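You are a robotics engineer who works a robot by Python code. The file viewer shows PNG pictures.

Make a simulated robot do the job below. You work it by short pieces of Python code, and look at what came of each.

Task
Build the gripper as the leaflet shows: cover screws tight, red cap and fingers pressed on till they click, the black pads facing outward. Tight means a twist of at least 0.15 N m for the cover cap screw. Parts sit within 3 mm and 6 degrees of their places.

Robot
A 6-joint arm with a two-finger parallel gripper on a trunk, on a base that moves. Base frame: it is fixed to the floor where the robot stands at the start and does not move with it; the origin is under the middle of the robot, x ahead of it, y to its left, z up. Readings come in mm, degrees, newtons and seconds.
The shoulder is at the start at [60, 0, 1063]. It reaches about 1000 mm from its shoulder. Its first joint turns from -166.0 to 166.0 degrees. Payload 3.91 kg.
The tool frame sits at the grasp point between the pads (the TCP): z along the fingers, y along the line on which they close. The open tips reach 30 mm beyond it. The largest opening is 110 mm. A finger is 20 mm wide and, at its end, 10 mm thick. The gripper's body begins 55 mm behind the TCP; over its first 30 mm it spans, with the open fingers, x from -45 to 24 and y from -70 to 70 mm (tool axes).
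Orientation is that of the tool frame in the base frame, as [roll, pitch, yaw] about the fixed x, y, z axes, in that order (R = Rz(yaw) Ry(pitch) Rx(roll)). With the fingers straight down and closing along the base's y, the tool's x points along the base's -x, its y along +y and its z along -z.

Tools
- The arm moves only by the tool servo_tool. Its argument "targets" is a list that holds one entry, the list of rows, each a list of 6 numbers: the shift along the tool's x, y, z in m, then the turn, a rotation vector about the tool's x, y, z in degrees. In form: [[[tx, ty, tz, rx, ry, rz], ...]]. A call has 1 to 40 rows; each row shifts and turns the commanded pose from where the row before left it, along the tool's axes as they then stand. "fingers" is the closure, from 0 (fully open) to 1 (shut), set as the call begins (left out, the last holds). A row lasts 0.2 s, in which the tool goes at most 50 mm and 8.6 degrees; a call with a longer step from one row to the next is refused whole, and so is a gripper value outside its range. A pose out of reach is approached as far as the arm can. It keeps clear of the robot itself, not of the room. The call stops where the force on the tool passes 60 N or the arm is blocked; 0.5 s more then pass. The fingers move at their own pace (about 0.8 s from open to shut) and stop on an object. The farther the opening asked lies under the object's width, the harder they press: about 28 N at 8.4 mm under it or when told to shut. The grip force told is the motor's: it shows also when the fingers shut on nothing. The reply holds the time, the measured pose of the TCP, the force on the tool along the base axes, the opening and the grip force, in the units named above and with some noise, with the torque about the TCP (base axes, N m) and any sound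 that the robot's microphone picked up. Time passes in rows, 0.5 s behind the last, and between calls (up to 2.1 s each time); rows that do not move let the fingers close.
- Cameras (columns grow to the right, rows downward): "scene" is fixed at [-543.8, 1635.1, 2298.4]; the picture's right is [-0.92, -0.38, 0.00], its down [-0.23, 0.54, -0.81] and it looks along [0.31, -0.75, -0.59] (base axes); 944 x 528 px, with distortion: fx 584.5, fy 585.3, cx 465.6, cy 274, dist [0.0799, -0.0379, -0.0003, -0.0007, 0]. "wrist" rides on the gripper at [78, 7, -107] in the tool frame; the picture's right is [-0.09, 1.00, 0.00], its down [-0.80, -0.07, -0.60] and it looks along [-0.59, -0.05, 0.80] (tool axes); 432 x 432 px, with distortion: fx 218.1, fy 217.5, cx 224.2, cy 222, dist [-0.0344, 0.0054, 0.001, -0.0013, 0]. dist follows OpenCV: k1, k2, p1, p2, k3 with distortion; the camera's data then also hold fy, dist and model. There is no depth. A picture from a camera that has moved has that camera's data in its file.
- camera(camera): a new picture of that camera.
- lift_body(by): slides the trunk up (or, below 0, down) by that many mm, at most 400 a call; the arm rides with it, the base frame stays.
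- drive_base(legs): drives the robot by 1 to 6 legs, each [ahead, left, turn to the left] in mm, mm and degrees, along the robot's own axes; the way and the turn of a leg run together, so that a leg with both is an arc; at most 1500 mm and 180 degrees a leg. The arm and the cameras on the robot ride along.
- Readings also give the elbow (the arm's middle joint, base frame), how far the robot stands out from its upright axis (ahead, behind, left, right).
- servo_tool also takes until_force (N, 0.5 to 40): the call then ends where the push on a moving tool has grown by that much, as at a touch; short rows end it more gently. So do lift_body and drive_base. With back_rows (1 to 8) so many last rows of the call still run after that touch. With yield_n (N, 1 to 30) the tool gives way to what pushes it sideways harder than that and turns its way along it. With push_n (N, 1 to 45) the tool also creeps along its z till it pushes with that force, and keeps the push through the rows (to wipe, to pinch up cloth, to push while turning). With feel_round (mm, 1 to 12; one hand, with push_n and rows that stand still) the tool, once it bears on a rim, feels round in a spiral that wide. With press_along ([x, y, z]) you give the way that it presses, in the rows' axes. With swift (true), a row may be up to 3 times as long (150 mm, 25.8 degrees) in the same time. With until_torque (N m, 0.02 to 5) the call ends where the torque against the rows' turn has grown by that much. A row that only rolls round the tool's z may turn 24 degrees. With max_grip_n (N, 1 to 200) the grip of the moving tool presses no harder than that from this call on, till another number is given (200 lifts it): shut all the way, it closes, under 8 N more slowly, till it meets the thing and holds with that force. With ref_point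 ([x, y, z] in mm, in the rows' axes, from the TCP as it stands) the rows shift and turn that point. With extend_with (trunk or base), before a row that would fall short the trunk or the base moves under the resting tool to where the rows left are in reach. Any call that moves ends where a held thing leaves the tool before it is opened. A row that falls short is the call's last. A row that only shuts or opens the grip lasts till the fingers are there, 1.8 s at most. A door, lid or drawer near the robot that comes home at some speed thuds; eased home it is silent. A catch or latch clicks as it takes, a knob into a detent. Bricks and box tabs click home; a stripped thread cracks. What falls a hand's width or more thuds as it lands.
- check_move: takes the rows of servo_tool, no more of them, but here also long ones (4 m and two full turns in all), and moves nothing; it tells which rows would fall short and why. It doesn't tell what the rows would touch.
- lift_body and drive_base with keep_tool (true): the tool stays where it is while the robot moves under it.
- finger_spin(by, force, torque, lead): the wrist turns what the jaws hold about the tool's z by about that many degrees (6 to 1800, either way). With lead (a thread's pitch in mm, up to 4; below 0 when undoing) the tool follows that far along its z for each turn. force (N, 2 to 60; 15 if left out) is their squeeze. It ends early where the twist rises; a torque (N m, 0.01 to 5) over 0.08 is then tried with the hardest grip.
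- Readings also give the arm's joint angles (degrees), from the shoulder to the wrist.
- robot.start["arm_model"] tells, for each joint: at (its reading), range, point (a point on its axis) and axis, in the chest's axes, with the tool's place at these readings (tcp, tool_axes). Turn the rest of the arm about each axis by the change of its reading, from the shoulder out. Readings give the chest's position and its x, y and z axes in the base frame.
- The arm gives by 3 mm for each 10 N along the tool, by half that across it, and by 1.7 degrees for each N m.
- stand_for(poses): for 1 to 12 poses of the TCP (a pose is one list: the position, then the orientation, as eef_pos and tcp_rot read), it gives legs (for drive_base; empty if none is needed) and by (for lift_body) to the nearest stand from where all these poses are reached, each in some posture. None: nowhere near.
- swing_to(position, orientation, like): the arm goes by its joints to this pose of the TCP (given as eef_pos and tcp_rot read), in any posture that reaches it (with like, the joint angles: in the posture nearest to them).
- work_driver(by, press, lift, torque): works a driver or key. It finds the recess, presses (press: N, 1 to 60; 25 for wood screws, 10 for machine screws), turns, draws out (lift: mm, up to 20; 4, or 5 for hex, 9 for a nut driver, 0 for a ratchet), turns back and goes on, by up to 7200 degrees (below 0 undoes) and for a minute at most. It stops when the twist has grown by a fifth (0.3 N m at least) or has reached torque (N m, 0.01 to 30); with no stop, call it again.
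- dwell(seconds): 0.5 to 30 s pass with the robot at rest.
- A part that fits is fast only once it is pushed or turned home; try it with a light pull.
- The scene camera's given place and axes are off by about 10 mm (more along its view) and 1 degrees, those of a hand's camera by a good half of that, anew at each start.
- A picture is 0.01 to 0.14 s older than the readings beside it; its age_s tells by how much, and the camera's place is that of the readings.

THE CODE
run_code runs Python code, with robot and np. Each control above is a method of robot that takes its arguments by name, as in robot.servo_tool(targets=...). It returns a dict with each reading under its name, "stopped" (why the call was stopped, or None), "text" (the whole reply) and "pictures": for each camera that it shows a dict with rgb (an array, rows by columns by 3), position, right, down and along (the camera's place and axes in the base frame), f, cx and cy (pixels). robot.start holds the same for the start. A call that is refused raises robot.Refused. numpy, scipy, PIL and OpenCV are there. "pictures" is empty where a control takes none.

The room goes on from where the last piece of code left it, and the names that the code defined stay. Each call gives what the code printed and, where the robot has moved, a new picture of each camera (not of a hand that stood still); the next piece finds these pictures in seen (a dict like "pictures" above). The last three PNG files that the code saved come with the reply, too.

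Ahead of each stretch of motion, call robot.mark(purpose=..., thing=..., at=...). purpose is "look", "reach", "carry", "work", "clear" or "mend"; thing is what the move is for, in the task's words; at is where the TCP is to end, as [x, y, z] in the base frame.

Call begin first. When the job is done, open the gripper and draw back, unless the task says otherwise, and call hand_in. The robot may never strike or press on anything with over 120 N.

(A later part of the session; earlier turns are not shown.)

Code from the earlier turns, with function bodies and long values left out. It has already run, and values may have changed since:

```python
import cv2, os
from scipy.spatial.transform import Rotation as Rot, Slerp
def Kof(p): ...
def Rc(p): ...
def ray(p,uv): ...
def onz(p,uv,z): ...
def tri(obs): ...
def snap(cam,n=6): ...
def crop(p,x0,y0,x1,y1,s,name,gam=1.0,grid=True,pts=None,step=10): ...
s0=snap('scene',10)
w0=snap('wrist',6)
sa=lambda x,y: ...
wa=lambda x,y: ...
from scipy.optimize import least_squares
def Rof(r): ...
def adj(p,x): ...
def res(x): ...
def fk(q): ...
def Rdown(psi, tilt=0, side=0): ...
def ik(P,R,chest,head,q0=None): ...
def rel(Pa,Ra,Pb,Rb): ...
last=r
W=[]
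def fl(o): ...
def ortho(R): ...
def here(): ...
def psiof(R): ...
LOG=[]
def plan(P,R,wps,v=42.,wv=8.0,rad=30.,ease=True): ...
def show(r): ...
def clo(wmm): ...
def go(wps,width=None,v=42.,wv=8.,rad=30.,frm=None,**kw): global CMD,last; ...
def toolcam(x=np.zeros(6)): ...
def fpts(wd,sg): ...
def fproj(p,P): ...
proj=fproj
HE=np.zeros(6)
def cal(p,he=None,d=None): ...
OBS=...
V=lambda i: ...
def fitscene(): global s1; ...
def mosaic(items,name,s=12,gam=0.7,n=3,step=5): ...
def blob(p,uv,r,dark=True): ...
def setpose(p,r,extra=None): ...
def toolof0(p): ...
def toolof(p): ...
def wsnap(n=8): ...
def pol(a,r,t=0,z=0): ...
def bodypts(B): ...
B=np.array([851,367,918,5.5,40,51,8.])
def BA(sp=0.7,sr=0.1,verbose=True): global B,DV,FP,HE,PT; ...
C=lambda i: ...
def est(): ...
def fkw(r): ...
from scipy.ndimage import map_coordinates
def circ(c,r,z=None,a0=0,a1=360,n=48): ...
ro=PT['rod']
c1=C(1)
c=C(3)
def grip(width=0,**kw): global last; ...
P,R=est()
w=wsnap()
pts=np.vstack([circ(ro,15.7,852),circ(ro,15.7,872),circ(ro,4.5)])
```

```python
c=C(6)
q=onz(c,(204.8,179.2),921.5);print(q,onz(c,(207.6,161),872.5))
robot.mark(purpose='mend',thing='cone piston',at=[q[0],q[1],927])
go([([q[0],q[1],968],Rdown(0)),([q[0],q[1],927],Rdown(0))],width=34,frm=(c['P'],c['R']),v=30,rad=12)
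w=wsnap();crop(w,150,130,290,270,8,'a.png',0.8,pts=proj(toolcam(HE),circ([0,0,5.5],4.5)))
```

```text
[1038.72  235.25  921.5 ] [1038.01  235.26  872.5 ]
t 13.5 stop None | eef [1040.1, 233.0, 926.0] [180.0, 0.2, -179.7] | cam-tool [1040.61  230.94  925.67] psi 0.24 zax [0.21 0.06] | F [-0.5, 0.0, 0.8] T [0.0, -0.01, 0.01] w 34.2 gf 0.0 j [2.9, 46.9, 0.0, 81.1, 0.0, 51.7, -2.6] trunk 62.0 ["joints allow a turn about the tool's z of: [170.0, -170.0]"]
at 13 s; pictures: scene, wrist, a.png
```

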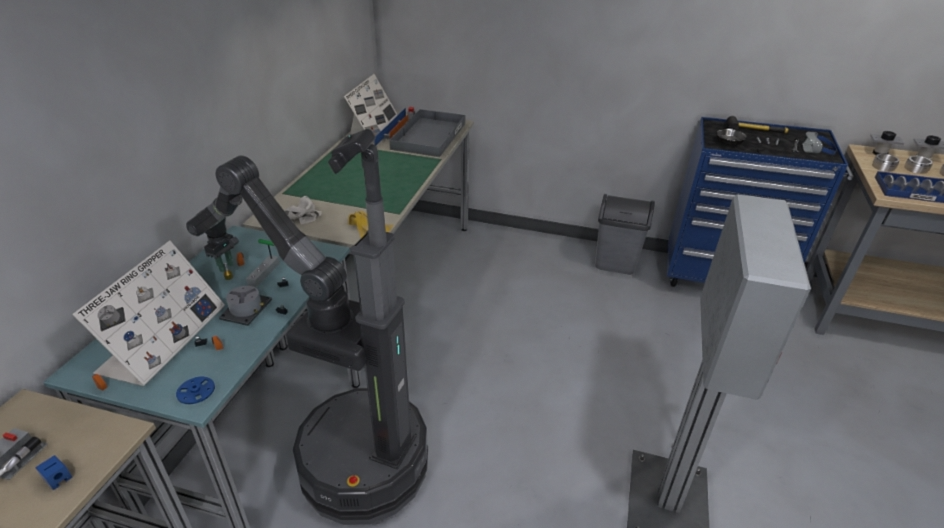

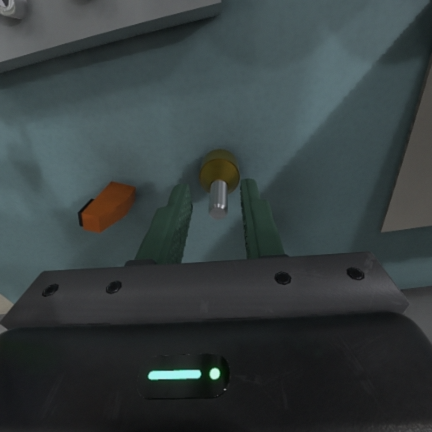

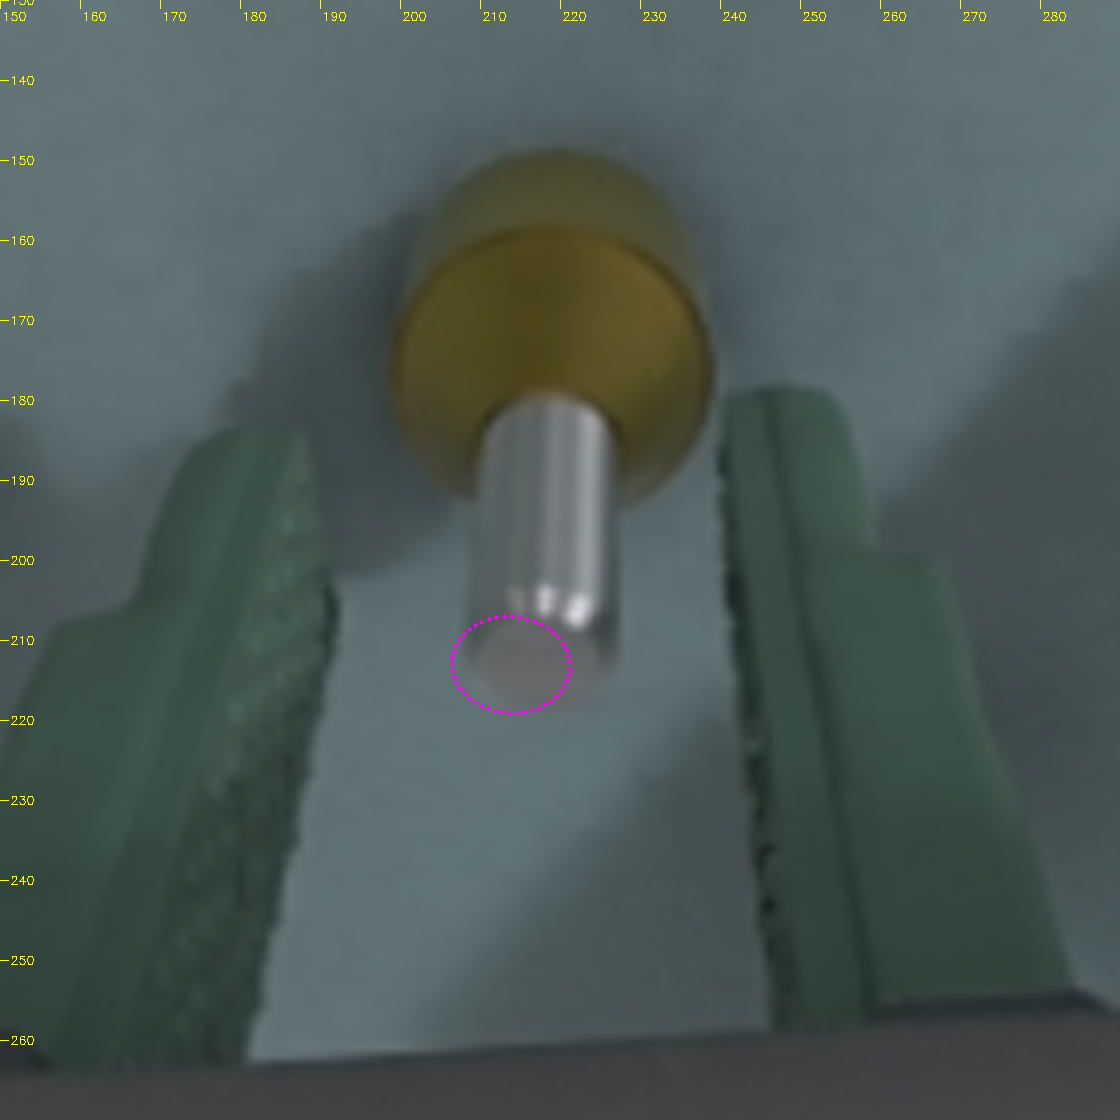

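```python
def rows(rs,width=None,**kw):
    global last
    if width is not None: kw['fingers']=clo(width)
    last=robot.servo_tool(targets=[[[float(a[0])/1000,float(a[1])/1000,float(a[2])/1000]+[float(b) for b in (list(a[3:])+[0,0,0])[:3]] for a in rs]],**kw);show(last);return last
Z=[0,0,0]
rows([[0,2.2,0],Z,Z,Z,Z],width=0)
robot.mark(purpose='carry',thing='cone piston',at=[B[0],B[1],955])
rows([[0,0,-2],[0,0,-3],[0,0,-3],Z,Z,Z])
w=wsnap();crop(w,150,130,290,270,8,'a.png',0.8,pts=proj(toolcam(HE),np.vstack([circ([0,0,4.5],4.5),circ([0,0,74],15.7)])))
```

```text
t 14.6 stop None | eef [1040.1, 236.1, 926.1] [-180.0, 0.1, 179.7] | cam-tool [1040.42  236.63  926.87] psi -0.08 zax [0.12 0.02] | F [-0.5, -1.7, -0.2] T [-0.04, -0.02, -0.01] w 11.5 gf 28.2 j [2.5, 46.8, 0.0, 81.3, -0.1, 51.7, -1.8] trunk 62.0 ['mean force: [-0.06, -0.49, 0.0]', "joints allow a turn about the tool's z of: [170.0, -170.0]"]
t 15.9 stop None | eef [1037.9, 238.2, 935.0] [179.9, 0.1, 179.7] | cam-tool [1038.13  236.67  934.86] psi -0.14 zax [-0.03  0.03] | F [0.7, -0.8, -2.5] T [0.0, 0.0, 0.01] w 11.5 gf 28.1 j [2.4, 45.7, 0.0, 81.3, 0.0, 52.8, -1.8] trunk 62.0 ['mean force: [-0.05, 0.23, -2.04]', "joints allow a turn about the tool's z of: [170.0, -170.0]"]
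at 16 s; pictures: scene, wrist, a.png
```

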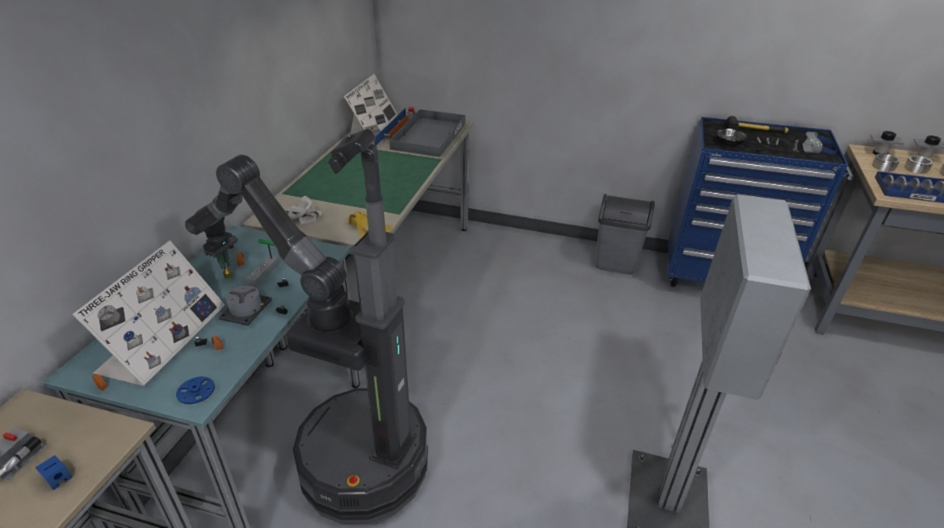

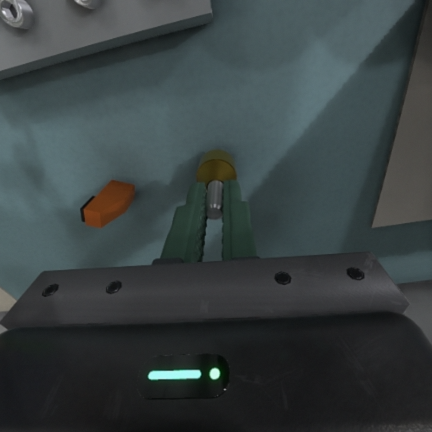

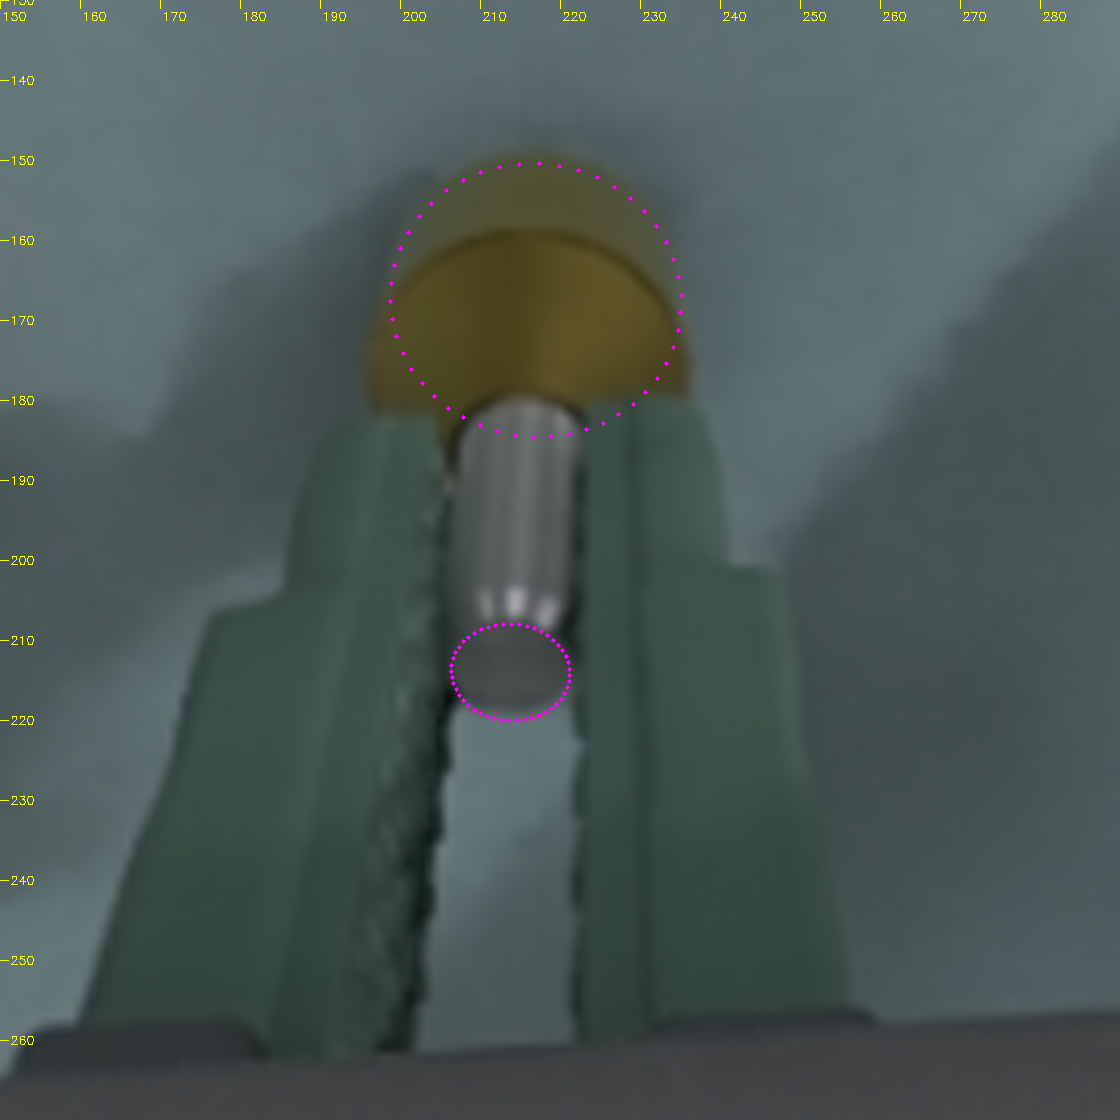

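```python
P,R=est()
go([([P[0]-15,P[1]+10,1015],Rdown(0)),([B[0],B[1],1020],Rdown(0)),([B[0],B[1],1002],Rdown(0))],frm=(P,R),rad=35,v=22)
w=wsnap();crop(w,120,60,320,270,6,'a.png',0.8,pts=proj(toolcam(HE),np.vstack([circ([0,0,4.5],4.5),circ([0,0,74],15.7)])))
```

```text
t 20.2 stop None | eef [848.9, 365.7, 1001.9] [-179.9, 0.0, -179.8] | cam-tool [ 849.89  364.64 1000.78] psi 0.18 zax [-0.02 -0.05] | F [0.2, -0.2, -2.4] T [0.02, -0.05, 0.0] w 11.5 gf 28.3 j [-17.9, 20.2, 0.0, 111.6, -0.1, 48.2, 18.3] trunk 62.0 ["joints allow a turn about the tool's z of: [150.0, -190.0]"]
at 20 s; pictures: scene, wrist, a.png
```

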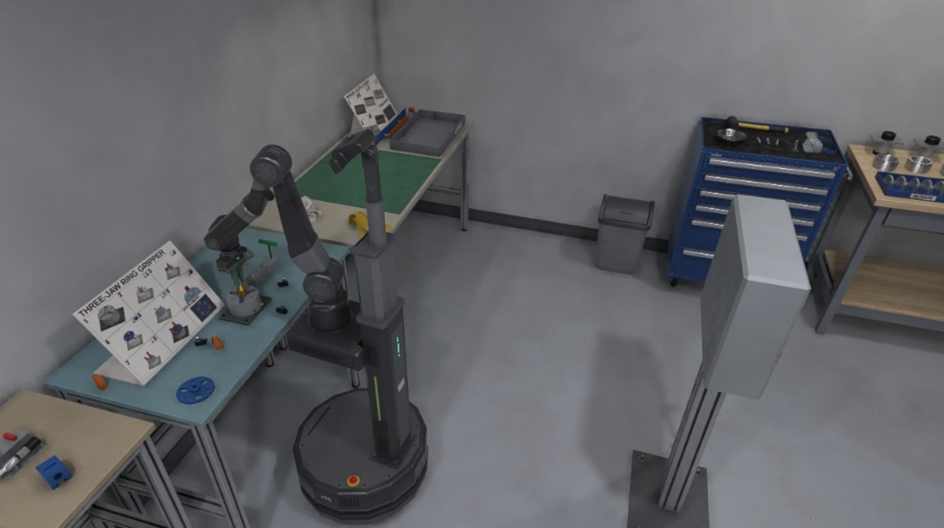

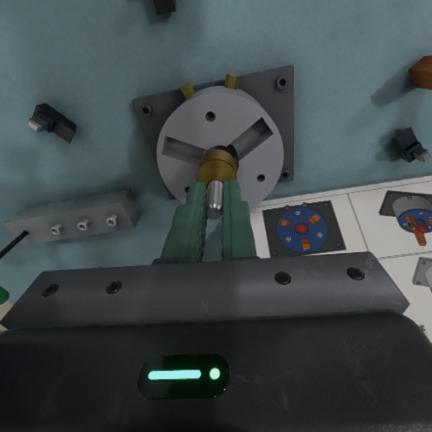

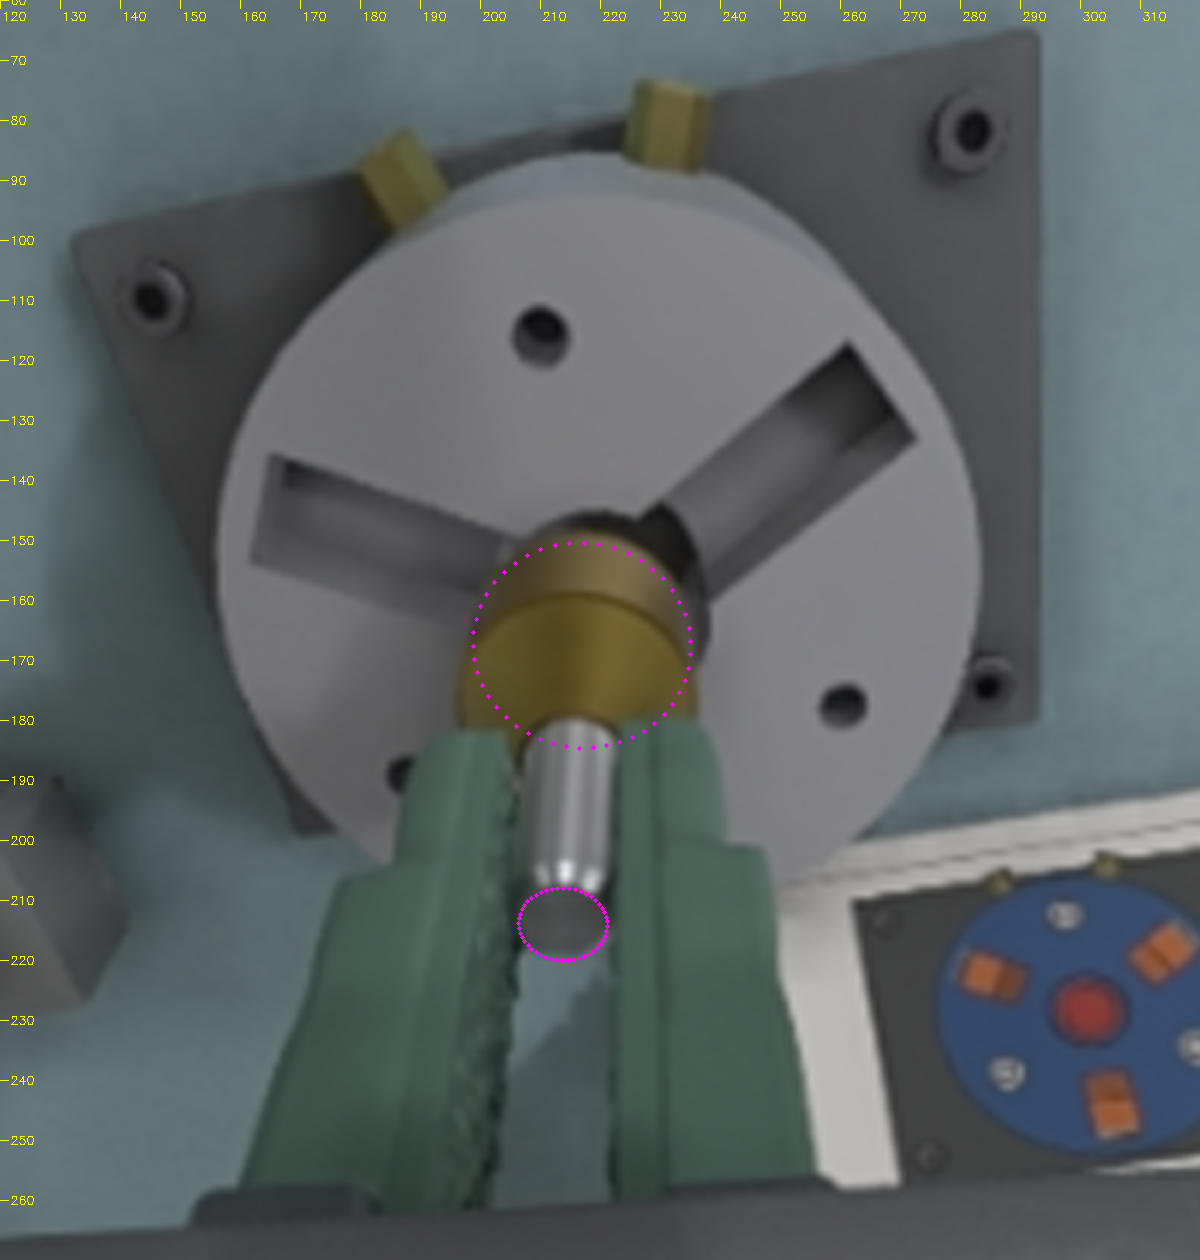

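```python
i=w['i'];print(i)
OBS['hF'][i]=(210.2,116.1);OBS['hL'][i]=tuple(blob(w,(260.5,177.5),6.5))
OBS['bFR'][i]=tuple(blob(w,(145.3,110.2),4));OBS['bFL'][i]=tuple(blob(w,(282.2,81.8),4.5));OBS['bBL'][i]=tuple(blob(w,(284.6,174.5),3.2))
OBS['sL1'][i]=(261.4,116.6);OBS['sL2'][i]=(273.1,133);OBS['sR1'][i]=(165,135.5);OBS['sR2'][i]=(161.3,153.5)
BA()
def edges(p,cam,X,T,srch=3.,pol=None):
    u=proj(cam,X);t=proj(cam,X+0.3*T)-u;t/=np.linalg.norm(t,axis=1)[:,None]+1e-9;n=np.c_[t[:,1],-t[:,0]]
    s=np.arange(-srch-.5,srch+.51,.125);prof=0
    for k in(-.7,0,.7):
        g=u[:,None,:]+s[None,:,None]*n[:,None,:]+k*t[:,None,:]
        prof=prof+np.stack([map_coordinates(p['rgb'][:,:,ch],[g[...,1],g[...,0]],order=3,mode='nearest') for ch in range(3)],-1)/3
    d=prof[:,8:]-prof[:,:-8];m=np.linalg.norm(d,axis=2) if pol is None else np.clip(d@np.array(pol,float),0,None);j=m.argmax(1);ss=s[4:-4]
    ok=(j>0)&(j<len(ss)-1)&(u[:,0]>2)&(u[:,0]<429)&(u[:,1]>2)&(u[:,1]<262)
    return u+ss[j][:,None]*n,n,m.max(1)*ok
def tang(X):
    T=np.gradient(X,axis=0);return T/np.linalg.norm(T,axis=1)[:,None]
def seg(a,b,n=8,m=.12):
    a=np.array(a,float);b=np.array(b,float);return a+np.linspace(m,1-m,n)[:,None]*(b-a)
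def fmask(p):
    m=np.zeros((432,432),np.uint8);tc=toolcam(HE);wd=p.get('w',110)
    for sg in(-1,1):
        for t,z0,z1,hx in[(10.5,30,5,10.5),(16,9,-55,11)]:
            q=proj(tc,[[x,sg*(wd/2+y),z] for x in(-hx,hx) for y in(0,t) for z in(z0,z1)]);cv2.fillConvexPoly(m,cv2.convexHull(np.round(q).astype(np.int32)),1)
    cv2.fillConvexPoly(m,np.int32([[0,268],[431,247],[431,431],[0,431]]),1)
    return cv2.dilate(m,np.ones((3,3),np.uint8))
def efit(model,x0,sig,srchs=(3,2,1.2),thr=6,mask=True,ret=False):
    # model(x) -> list of (picture, cam, [curves])
    x0=np.array(x0,float);x=x0.copy();sig=np.array(sig,float)
    for sr in srchs:
        M=[]
        for p,cam,cs in model(x):
            X=np.vstack(cs);T=np.vstack([tang(c) for c in cs]);e,n,st=edges(p,cam,X,T,sr);ok=st>thr
            if mask:
                fm=fmask(p);ij=np.clip(np.round(e).astype(int),0,431);ok&=fm[ij[:,1],ij[:,0]]==0
            M.append((e,n,ok))
        def rs(x):
            o=[(((proj(cam,np.vstack(cs))-e)*n).sum(1))[ok]/0.4 for (p,cam,cs),(e,n,ok) in zip(model(x),M)]
            o=np.concatenate(o);o=np.sign(o)*np.sqrt(np.log1p(o*o))
            return np.r_[o,(x-x0)/sig]
        f=least_squares(rs,x,x_scale=sig);x=f.x
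    sd=np.sqrt(np.diag(np.linalg.inv(f.jac.T@f.jac)));k=len(f.fun)-len(x)
    print('fit',x,'sd',sd,'n',k,'rms px %.2f'%(0.4*np.sqrt(np.mean(f.fun[:k]**2))));return x
tc=toolcam(HE)
def mp(x):
    cs=[circ([x[0],x[1],74],x[2],None,-70,70,30),circ([x[0],x[1],x[3]],x[2],None,-80,80,30)]
    return [(W[8],tc,cs),(W[9],tc,cs)]
xp=efit(mp,[0.5,0,15.9,52],[2,2,1,3])
c=C(i);bt=c['R'].T@(B[:3]-c['P']);print('bore in tool',bt,c['P'],np.degrees(c['R'][:2,2]))
crop(w,140,80,300,220,8,'a.png',0.8,pts=np.vstack([proj(tc,np.vstack(mp(xp)[0][2])),proj(c,np.vstack([circ(B,16.3),circ(B,55)]))]))
```

```text
9
[0.37, 1.23, 0.36, 0.38, 0.39, 0.16, 0.51]
HE [-0.03 -0.41 -0.02 -3.01  6.1   2.47] sd [0.12 0.13 0.08 0.45 0.36 0.73] 
B [848.96 367.29 920.02   5.43  39.87  50.63   8.27] [0.56 0.44 0.98 0.12 0.15 0.16 0.08] FP [ 0.7  -0.21  9.7 ] cost 24.693806228310685
-1 [ 0.05 -0.05 -0.01 -0.19 -0.2   0.05]
0 [ 0.01  0.02 -0.02 -0.22  0.12  0.09]
1 [ 0.02  0.01  0.03  0.29  0.23 -0.11]
2 [-0.08  0.    0.01 -0.46 -0.24  0.24]
3 [ 0.03  0.01 -0.02 -0.15  0.36 -0.01]
9 [-0.03  0.01 -0.01  0.74 -0.28 -0.26]
fit [ 0.98  0.11 15.97 52.73] sd [0.15 0.05 0.11 0.25] n 102 rms px 0.14
bore in tool [ 1.14  2.55 81.06] [ 850.13  364.89 1001.08] [-0.02 -0.11]
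at 20 s; pictures: a.png
```

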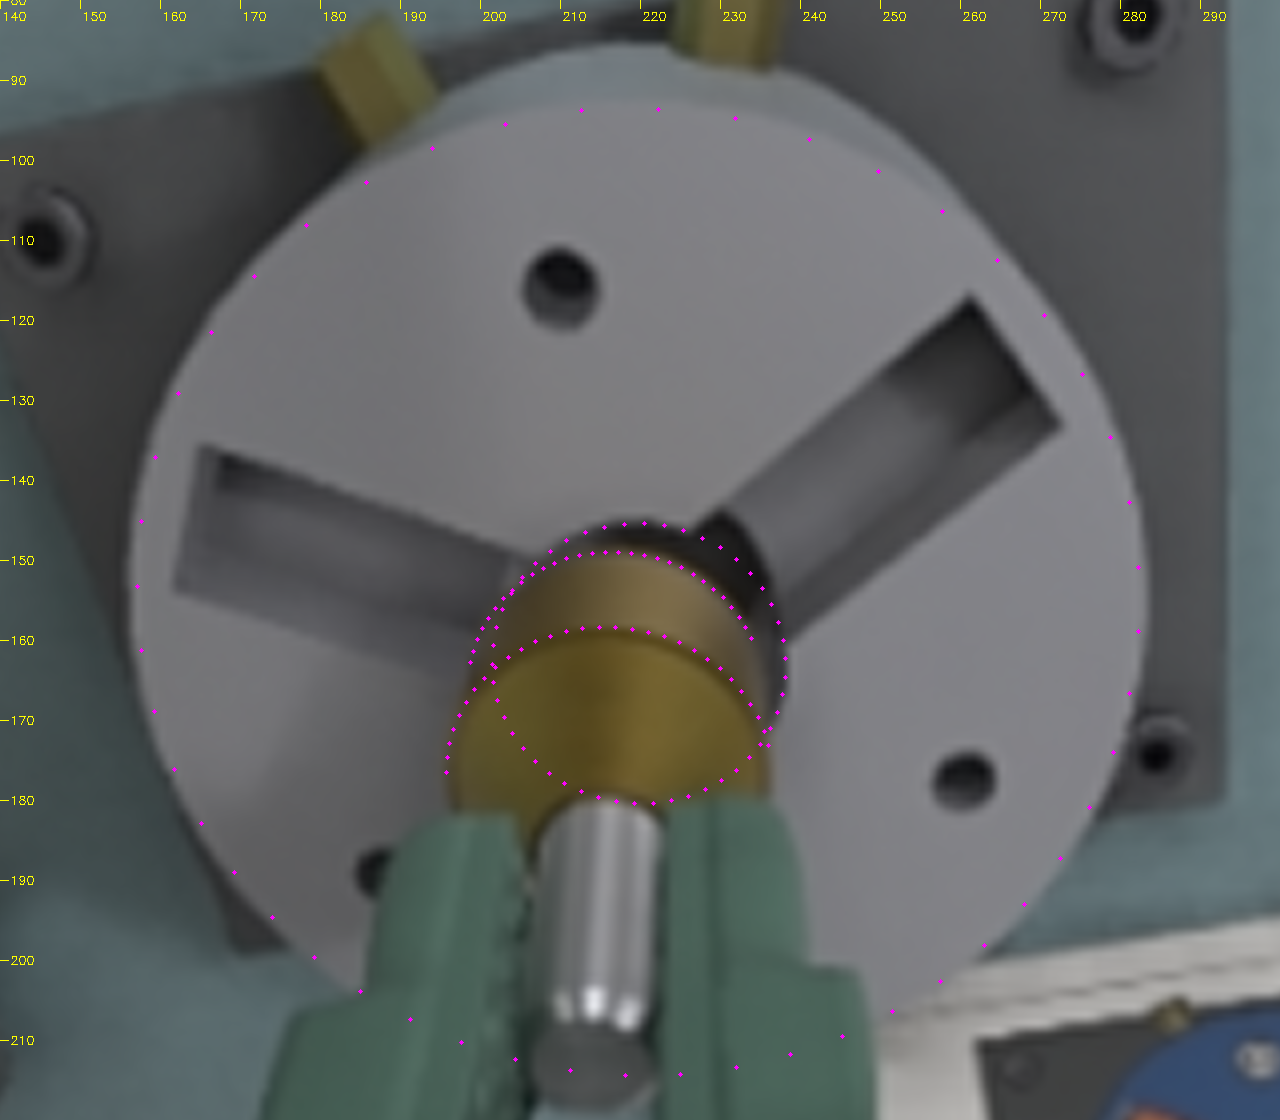

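```python
rows([[0.15,2.45,1],[0,0,2],[0,0,2],[0,0,2],[0,0,2],[0,0,3]]+[[0,0,5]]*6+[[0,0,2]]*4,until_force=5)
w=wsnap();crop(w,120,60,320,270,6,'a.png',0.8,pts=proj(toolcam(HE),circ([0,0,4.5],4.5)))
```

```text
t 23.4 stop stopped in row 14: the force on the tool changed by as much as was asked; the commanded pose now lies on the row's line, as far along as the tool got | eef [848.7, 369.2, 961.5] [-179.7, -0.2, -179.9] | cam-tool [850.6  367.65 958.91] psi 0.37 zax [-0.02 -0.35] | F [-0.7, -4.2, -2.0] T [-0.22, 0.06, 0.02] w 11.5 gf 28.1 j [-18.6, 25.7, 0.0, 113.7, -0.5, 40.7, 19.3] trunk 62.0 ["joints allow a turn about the tool's z of: [150.0, -190.0]", "stopped in row 14: the force on the tool changed by as much as was asked; the commanded pose now lies on the row's line, as far along as the tool got"]
at 23 s; pictures: scene, wrist, a.png
```

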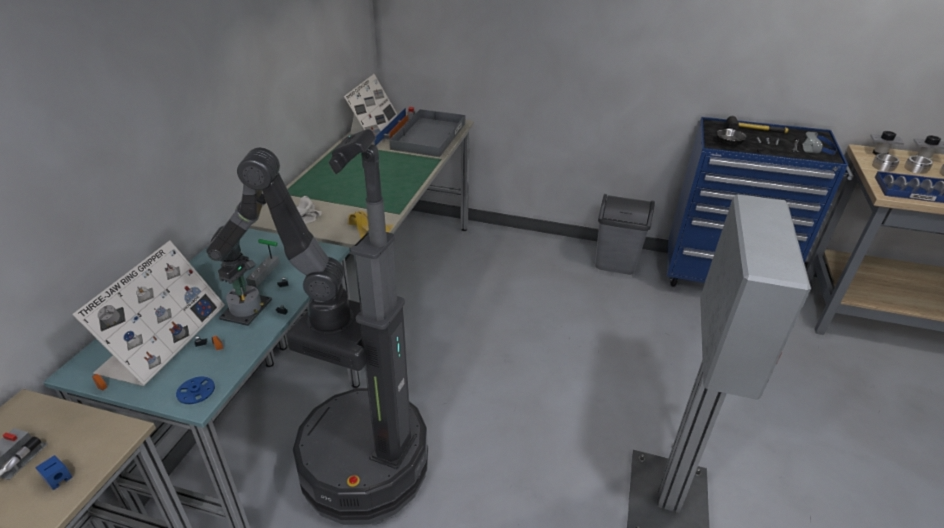

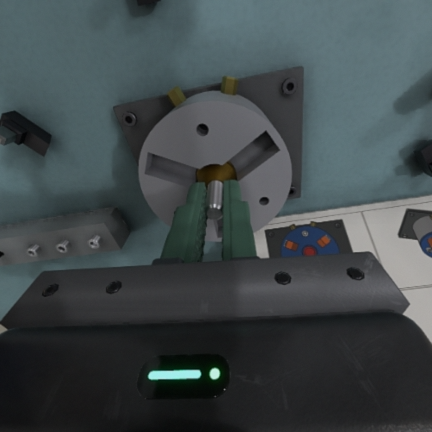

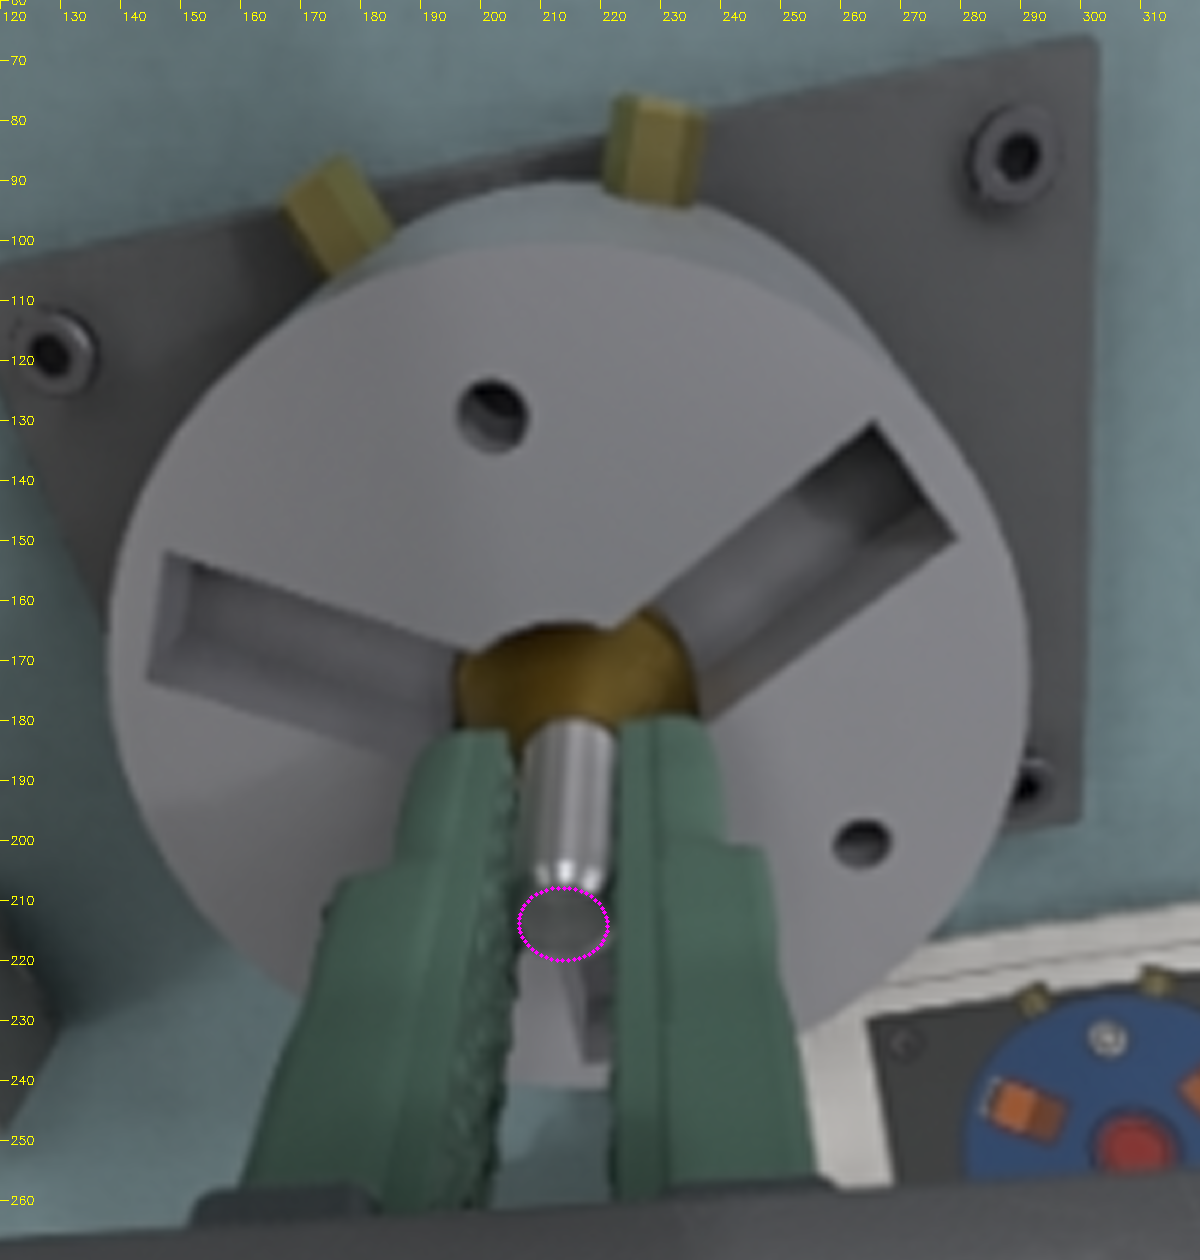

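```python
rows([[0,-0.9,1]]+[[0,0,1.5]]*6,until_force=7)
w=wsnap()
```

```text
t 25.3 stop stopped in row 7: the force on the tool changed by as much as was asked; the commanded pose now lies on the row's line, as far along as the tool got | eef [848.6, 367.5, 957.1] [-179.9, 0.2, -179.8] | cam-tool [849.55 365.13 956.28] psi 0.27 zax [0.06 0.03] | F [-0.6, -0.5, -1.6] T [-0.02, 0.01, 0.0] w 11.5 gf 27.8 j [-18.3, 26.2, 0.0, 114.1, -0.1, 39.6, 18.7] trunk 62.0 ["joints allow a turn about the tool's z of: [150.0, -190.0]", "stopped in row 7: the force on the tool changed by as much as was asked; the commanded pose now lies on the row's line, as far along as the tool got"]
at 25 s; pictures: scene, wrist
```

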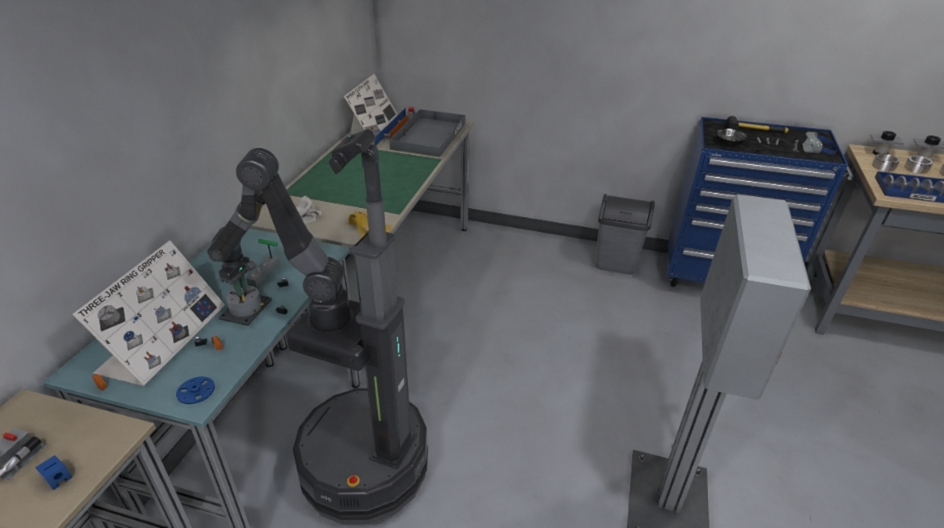

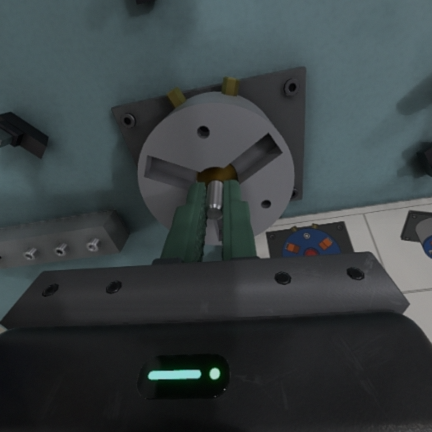

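```python
mosaic([(W[1],103,108,25,None),(W[9],52,122,30,None),(W[10],28,133,30,None),(W[0],166,32,22,None),(W[1],395,128,22,None),(W[9],410,145,25,None)],'a.png',gam=0.5)
mosaic([(w0,213,202,15,None),(w0,157,231,15,None),(W[1],200,15,20,None),(s0,281,310,10,None),(s0,283,282,10,None),(s0,200.5,341,10,None)],'b.png',gam=0.5)
mosaic([(W[9],300,228,35,None),(W[2],405,120,35,None),(W[9],405,220,30,None)],'c.png',gam=0.7)
```

```text
at 25 s; pictures: a.png, b.png, c.png
```

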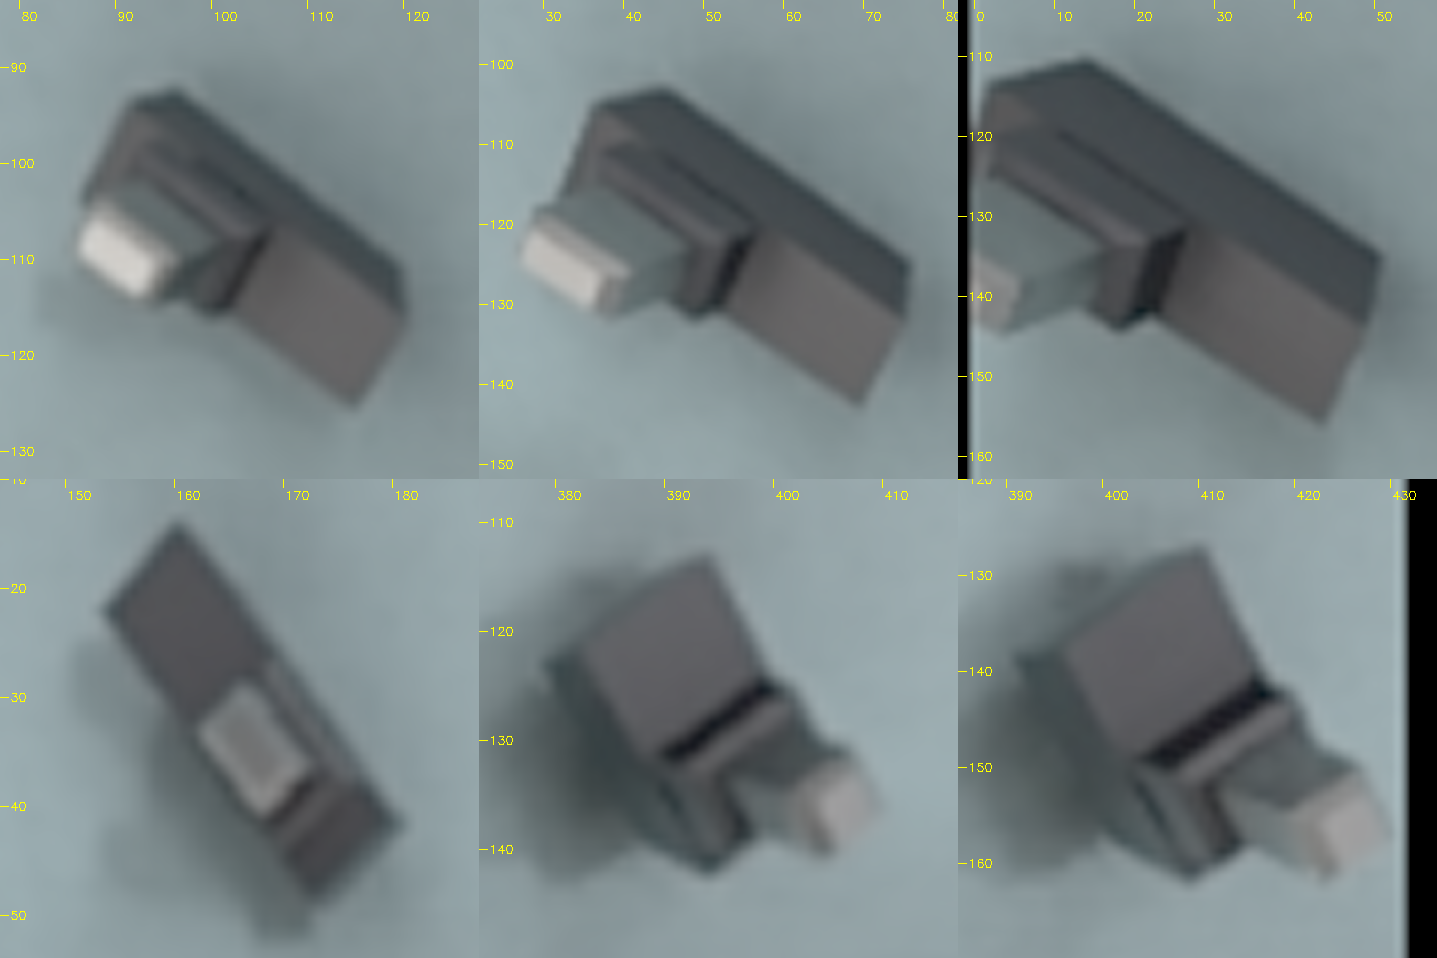

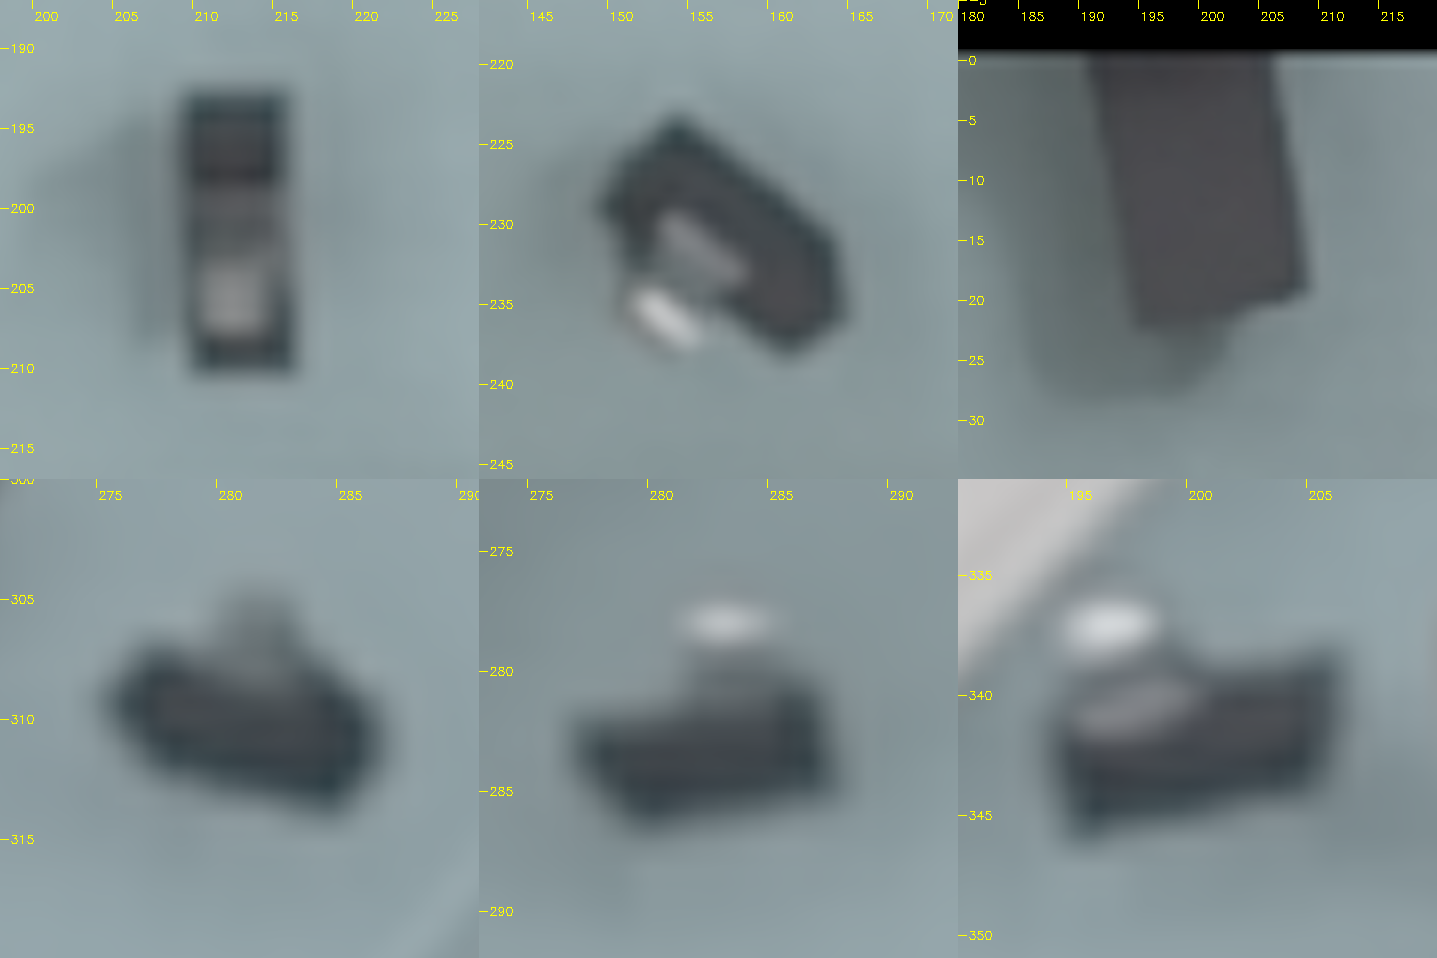

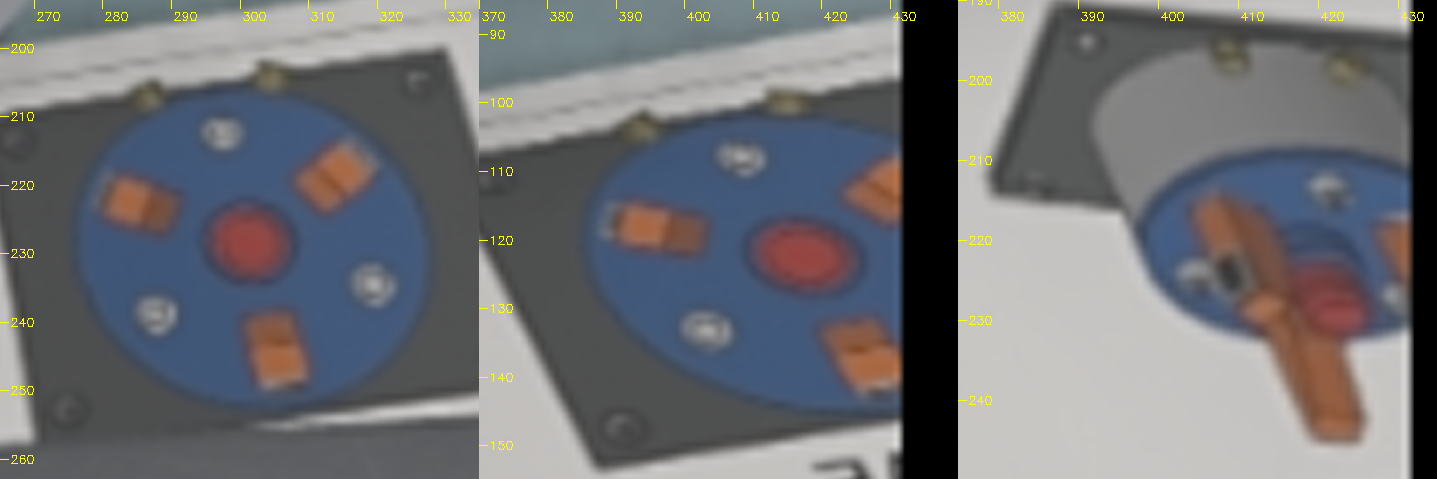

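```python
i=10;w=W[10]
OBS['hF'][i]=(202.1,129.4);OBS['hL'][i]=(263.6,200.6)
OBS['bFR'][i]=tuple(blob(w,(128.3,119),4.6));OBS['bFL'][i]=tuple(blob(w,(289.8,86.2),5.2))
OBS['sL1'][i]=(265.6,129.8);OBS['sL2'][i]=(279.9,149.5);OBS['sR1'][i]=(147.1,151.4);OBS['sR2'][i]=(144.1,173.3);OBS['sB-'][i]=(217,237.6)
OBS.update({'j3A':{0:(160.4,13.6),1:(394.3,112.7),9:(410.7,126.7)},'j3B':{0:(153,22),1:(382.5,121.7),9:(396,138)},
'j2ob':{1:(96.5,92),9:(45.3,102.7),10:(14,110)},'j2ot':{1:(91.5,93.5),9:(36.2,105),10:(1.5,113.3)},'j2ib':{1:(120.2,110.7),9:(76.2,124.5),10:(51.2,134.7)},'j2itf':{1:(115,125.7),9:(69.7,143),10:(43.6,156.3)}})
BA(verbose=False)
for k in PT:
    if k[0]=='j':print(k,PT[k])
T=lambda d:tri([(C(i),uv) for i,uv in d.items()])
print('j3peg',T({0:(167.3,35),1:(406,136),9:(425.3,156)}),'j2peg',T({-1:(153.8,236),1:(90.3,109.8),9:(32.5,125.3)}))
print('j3 outer top',onz(C(0),(181.2,41.7),868.5),onz(C(0),(172.6,49),868.5))
print('j1',onz(C(1),(194.5,22.8),868.5),onz(C(1),(209.5,19.7),868.5),onz(C(1),(190.5,0),868.5),onz(C(1),(206.5,0),868.5),onz(C(-1),(212.5,206),889))
```

```text
[0.37, 1.24, 0.45, 0.36, 0.36, 0.15, 0.51, 0.4]
HE [-0.06 -0.36 -0.04 -3.12  6.03  2.4 ] sd [0.11 0.12 0.08 0.43 0.33 0.72] 
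B [848.74 367.39 919.9    5.41  39.87  50.69   8.32] [0.51 0.37 0.92 0.11 0.13 0.14 0.07] FP [ 0.7  -0.21  9.7 ] cost 29.998289263418208
j3A [845.16 570.53 865.12]
j3B [855.62 558.44 865.53]
j2ob [791.68 186.83 850.97]
j2ot [791.79 187.5  865.67]
j2ib [816.12 209.55 851.09]
j2itf [831.73 202.1  864.82]
j3peg (array([870.52, 582.42, 885.22]), [0.22, 0.09, 0.14]) j2peg (array([806.6 , 190.45, 885.97]), [1.58, 0.93, 0.7])
j3 outer top [876.42 599.11 868.5 ] [886.08 585.54 868.5 ]
j1 [738.47 325.38 868.5 ] [737.37 341.35 868.5 ] [720.62 324.26 868.5 ] [722.03 340.25 868.5 ] [709.59 331.71 889.  ]
at 25 s; pictures: none, as the robot has not moved
```

```python
from scipy.spatial import ConvexHull
ZT=851.
def hexa(u0,u1,w0_,z0,z1,u0t=None,u1t=None,wt=None):
    u0t=u0 if u0t is None else u0t;u1t=u1 if u1t is None else u1t;wt=w0_ if wt is None else wt
    return np.array([[u0,-w0_,z0],[u1,-w0_,z0],[u1,w0_,z0],[u0,w0_,z0],[u0t,-wt,z1],[u1t,-wt,z1],[u1t,wt,z1],[u0t,wt,z1]],float)
ED=[(0,1),(1,2),(2,3),(3,0),(4,5),(5,6),(6,7),(7,4),(0,4),(1,5),(2,6),(3,7)]
def Rz(a): return Rot.from_euler('z',a,degrees=True).as_matrix()
def place(hs,P,R): return [h@R.T+P for h in hs]
def hcurves(hs,ns): return [seg(h[a],h[b],n,.18) for h,nn in zip(hs,ns) for (a,b),n in zip(ED,nn) if n>1]
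def hns(hs,d=2.2): return [[int(max(2,np.linalg.norm(h[a]-h[b])/d)) if np.linalg.norm(h[a]-h[b])>3.5 else 0 for a,b in ED] for h in hs]
def visible(X,o,solids):
    vis=np.ones(len(X),bool);D=o-X
    for s in solids:
        E=ConvexHull(s).equations;num=-(X@E[:,:3].T+E[:,3]+0.02);den=D@E[:,:3].T
        with np.errstate(divide='ignore',invalid='ignore'): t=num/den
        t0=np.where(den<0,t,-np.inf).max(1);t1=np.where(den>0,t,np.inf).min(1)
        vis&=~(np.maximum(t0,0)<np.minimum(t1,1))
    return vis
def efit(model,x0,sig,srchs=(3,2,1.2),thr=6,mask=True,xi=None,pr=True):
    global FITPTS,FITSD
    x0=np.array(x0,float);x=x0.copy() if xi is None else np.array(xi,float);sig=np.array(sig,float)
    for sr in srchs:
        M=[];VV=[]
        for m in model(x):
            p,cam,cs=m[:3]
            X=np.vstack(cs);T=np.vstack([tang(c) for c in cs]);e,n,st=edges(p,cam,X,T,sr);ok=st>thr
            v=visible(X,cam['position'],m[3]) if len(m)>3 else np.ones(len(X),bool)
            if mask:
                fm=fmask(p);ij=np.clip(np.round(e).astype(int),0,431);v&=fm[ij[:,1],ij[:,0]]==0
            M.append((e,n,ok&v));VV.append(v)
        def rs(x):
            o=[(((proj(m[1],np.vstack(m[2]))-e)*n).sum(1))[ok]/0.4 for m,(e,n,ok) in zip(model(x),M)]
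            o=np.concatenate(o);o=np.sign(o)*np.sqrt(np.log1p(o*o))
            return np.r_[o,(x-x0)/sig]
        f=least_squares(rs,x,x_scale=sig,max_nfev=15);x=f.x
    FITSD=sd=np.sqrt(np.diag(np.linalg.inv(f.jac.T@f.jac)));k=len(f.fun)-len(x)
    FITPTS=[(m[0],proj(m[1],np.vstack(m[2]))[v]) for m,v in zip(model(x),VV)]
    if pr: print('fit',x,'sd',sd,'n',k,'rms px %.2f'%(0.4*np.sqrt(np.mean(f.fun[:k]**2))))
    return x
def showfit(name='a.png',gam=0.55,F=None,s=12):
    it=[]
    for p,u in (F or FITPTS):
        u=u[(u>0).all(1)&(u<432).all(1)]
        if len(u): it.append((p,*(u.min(0)+u.max(0))/2,max(15,np.ptp(u,axis=0).max()/2+5),u))
    mosaic(it,name,s=s,gam=gam,n=min(3,len(it)))
def jawm(J):
    uo,uit,uib,hw,h,su,sw,sh,pu,pw,ph=J
    return [hexa(-uib,uo,hw,0,h,-uit),hexa(-su,su,sw,h,sh),hexa(-pu,pu,pw,sh,ph-1.5),hexa(-pu,pu,pw,ph-1.5,ph,-pu+1.2,pu-1.2,pw-1.2)]
J=np.array([14,27,19,8,14.5,8,7,21,6,4.5,35.]);JN=hns(jawm(J));JN[3][:4]=[0]*4
w0['w']=110;W[0]['w']=110;W[1]['w']=70;W[2]['w']=40
cams={i:C(i) for i in(0,1,9,10)}
def mj(x):
    o=[]
    for k,vs in enumerate([(0,1,9),(1,9,10)]):
        q=x[12+3*k:15+3*k];hs=place(jawm(x[:11]),[q[0],q[1],x[11]],Rz(q[2]));cs=hcurves(hs,JN)
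        o+=[(W[i],cams[i],cs,hs) for i in vs]
    return o
xj=efit(mj,np.r_[J,851,870.5,582.4,41.5,806.5,190,-137],[2]*11+[1.5]+[2,2,4]*2,srchs=(1.5,1.2,1))
showfit()
```

```text
fit [  13.39   26.85   19.97    8.03   14.16    7.98    6.88   20.53    5.46    3.93   35.88  850.8   870.35  582.25   41.63  806.88  189.96 -137.69] sd [0.08 0.09 0.16 0.04 0.16 0.06 0.06 0.18 0.06 0.05 0.18 0.18 0.05 0.08 0.22 0.05 0.1  0.29] n 763 rms px 0.23
at 25 s; pictures: a.png
```

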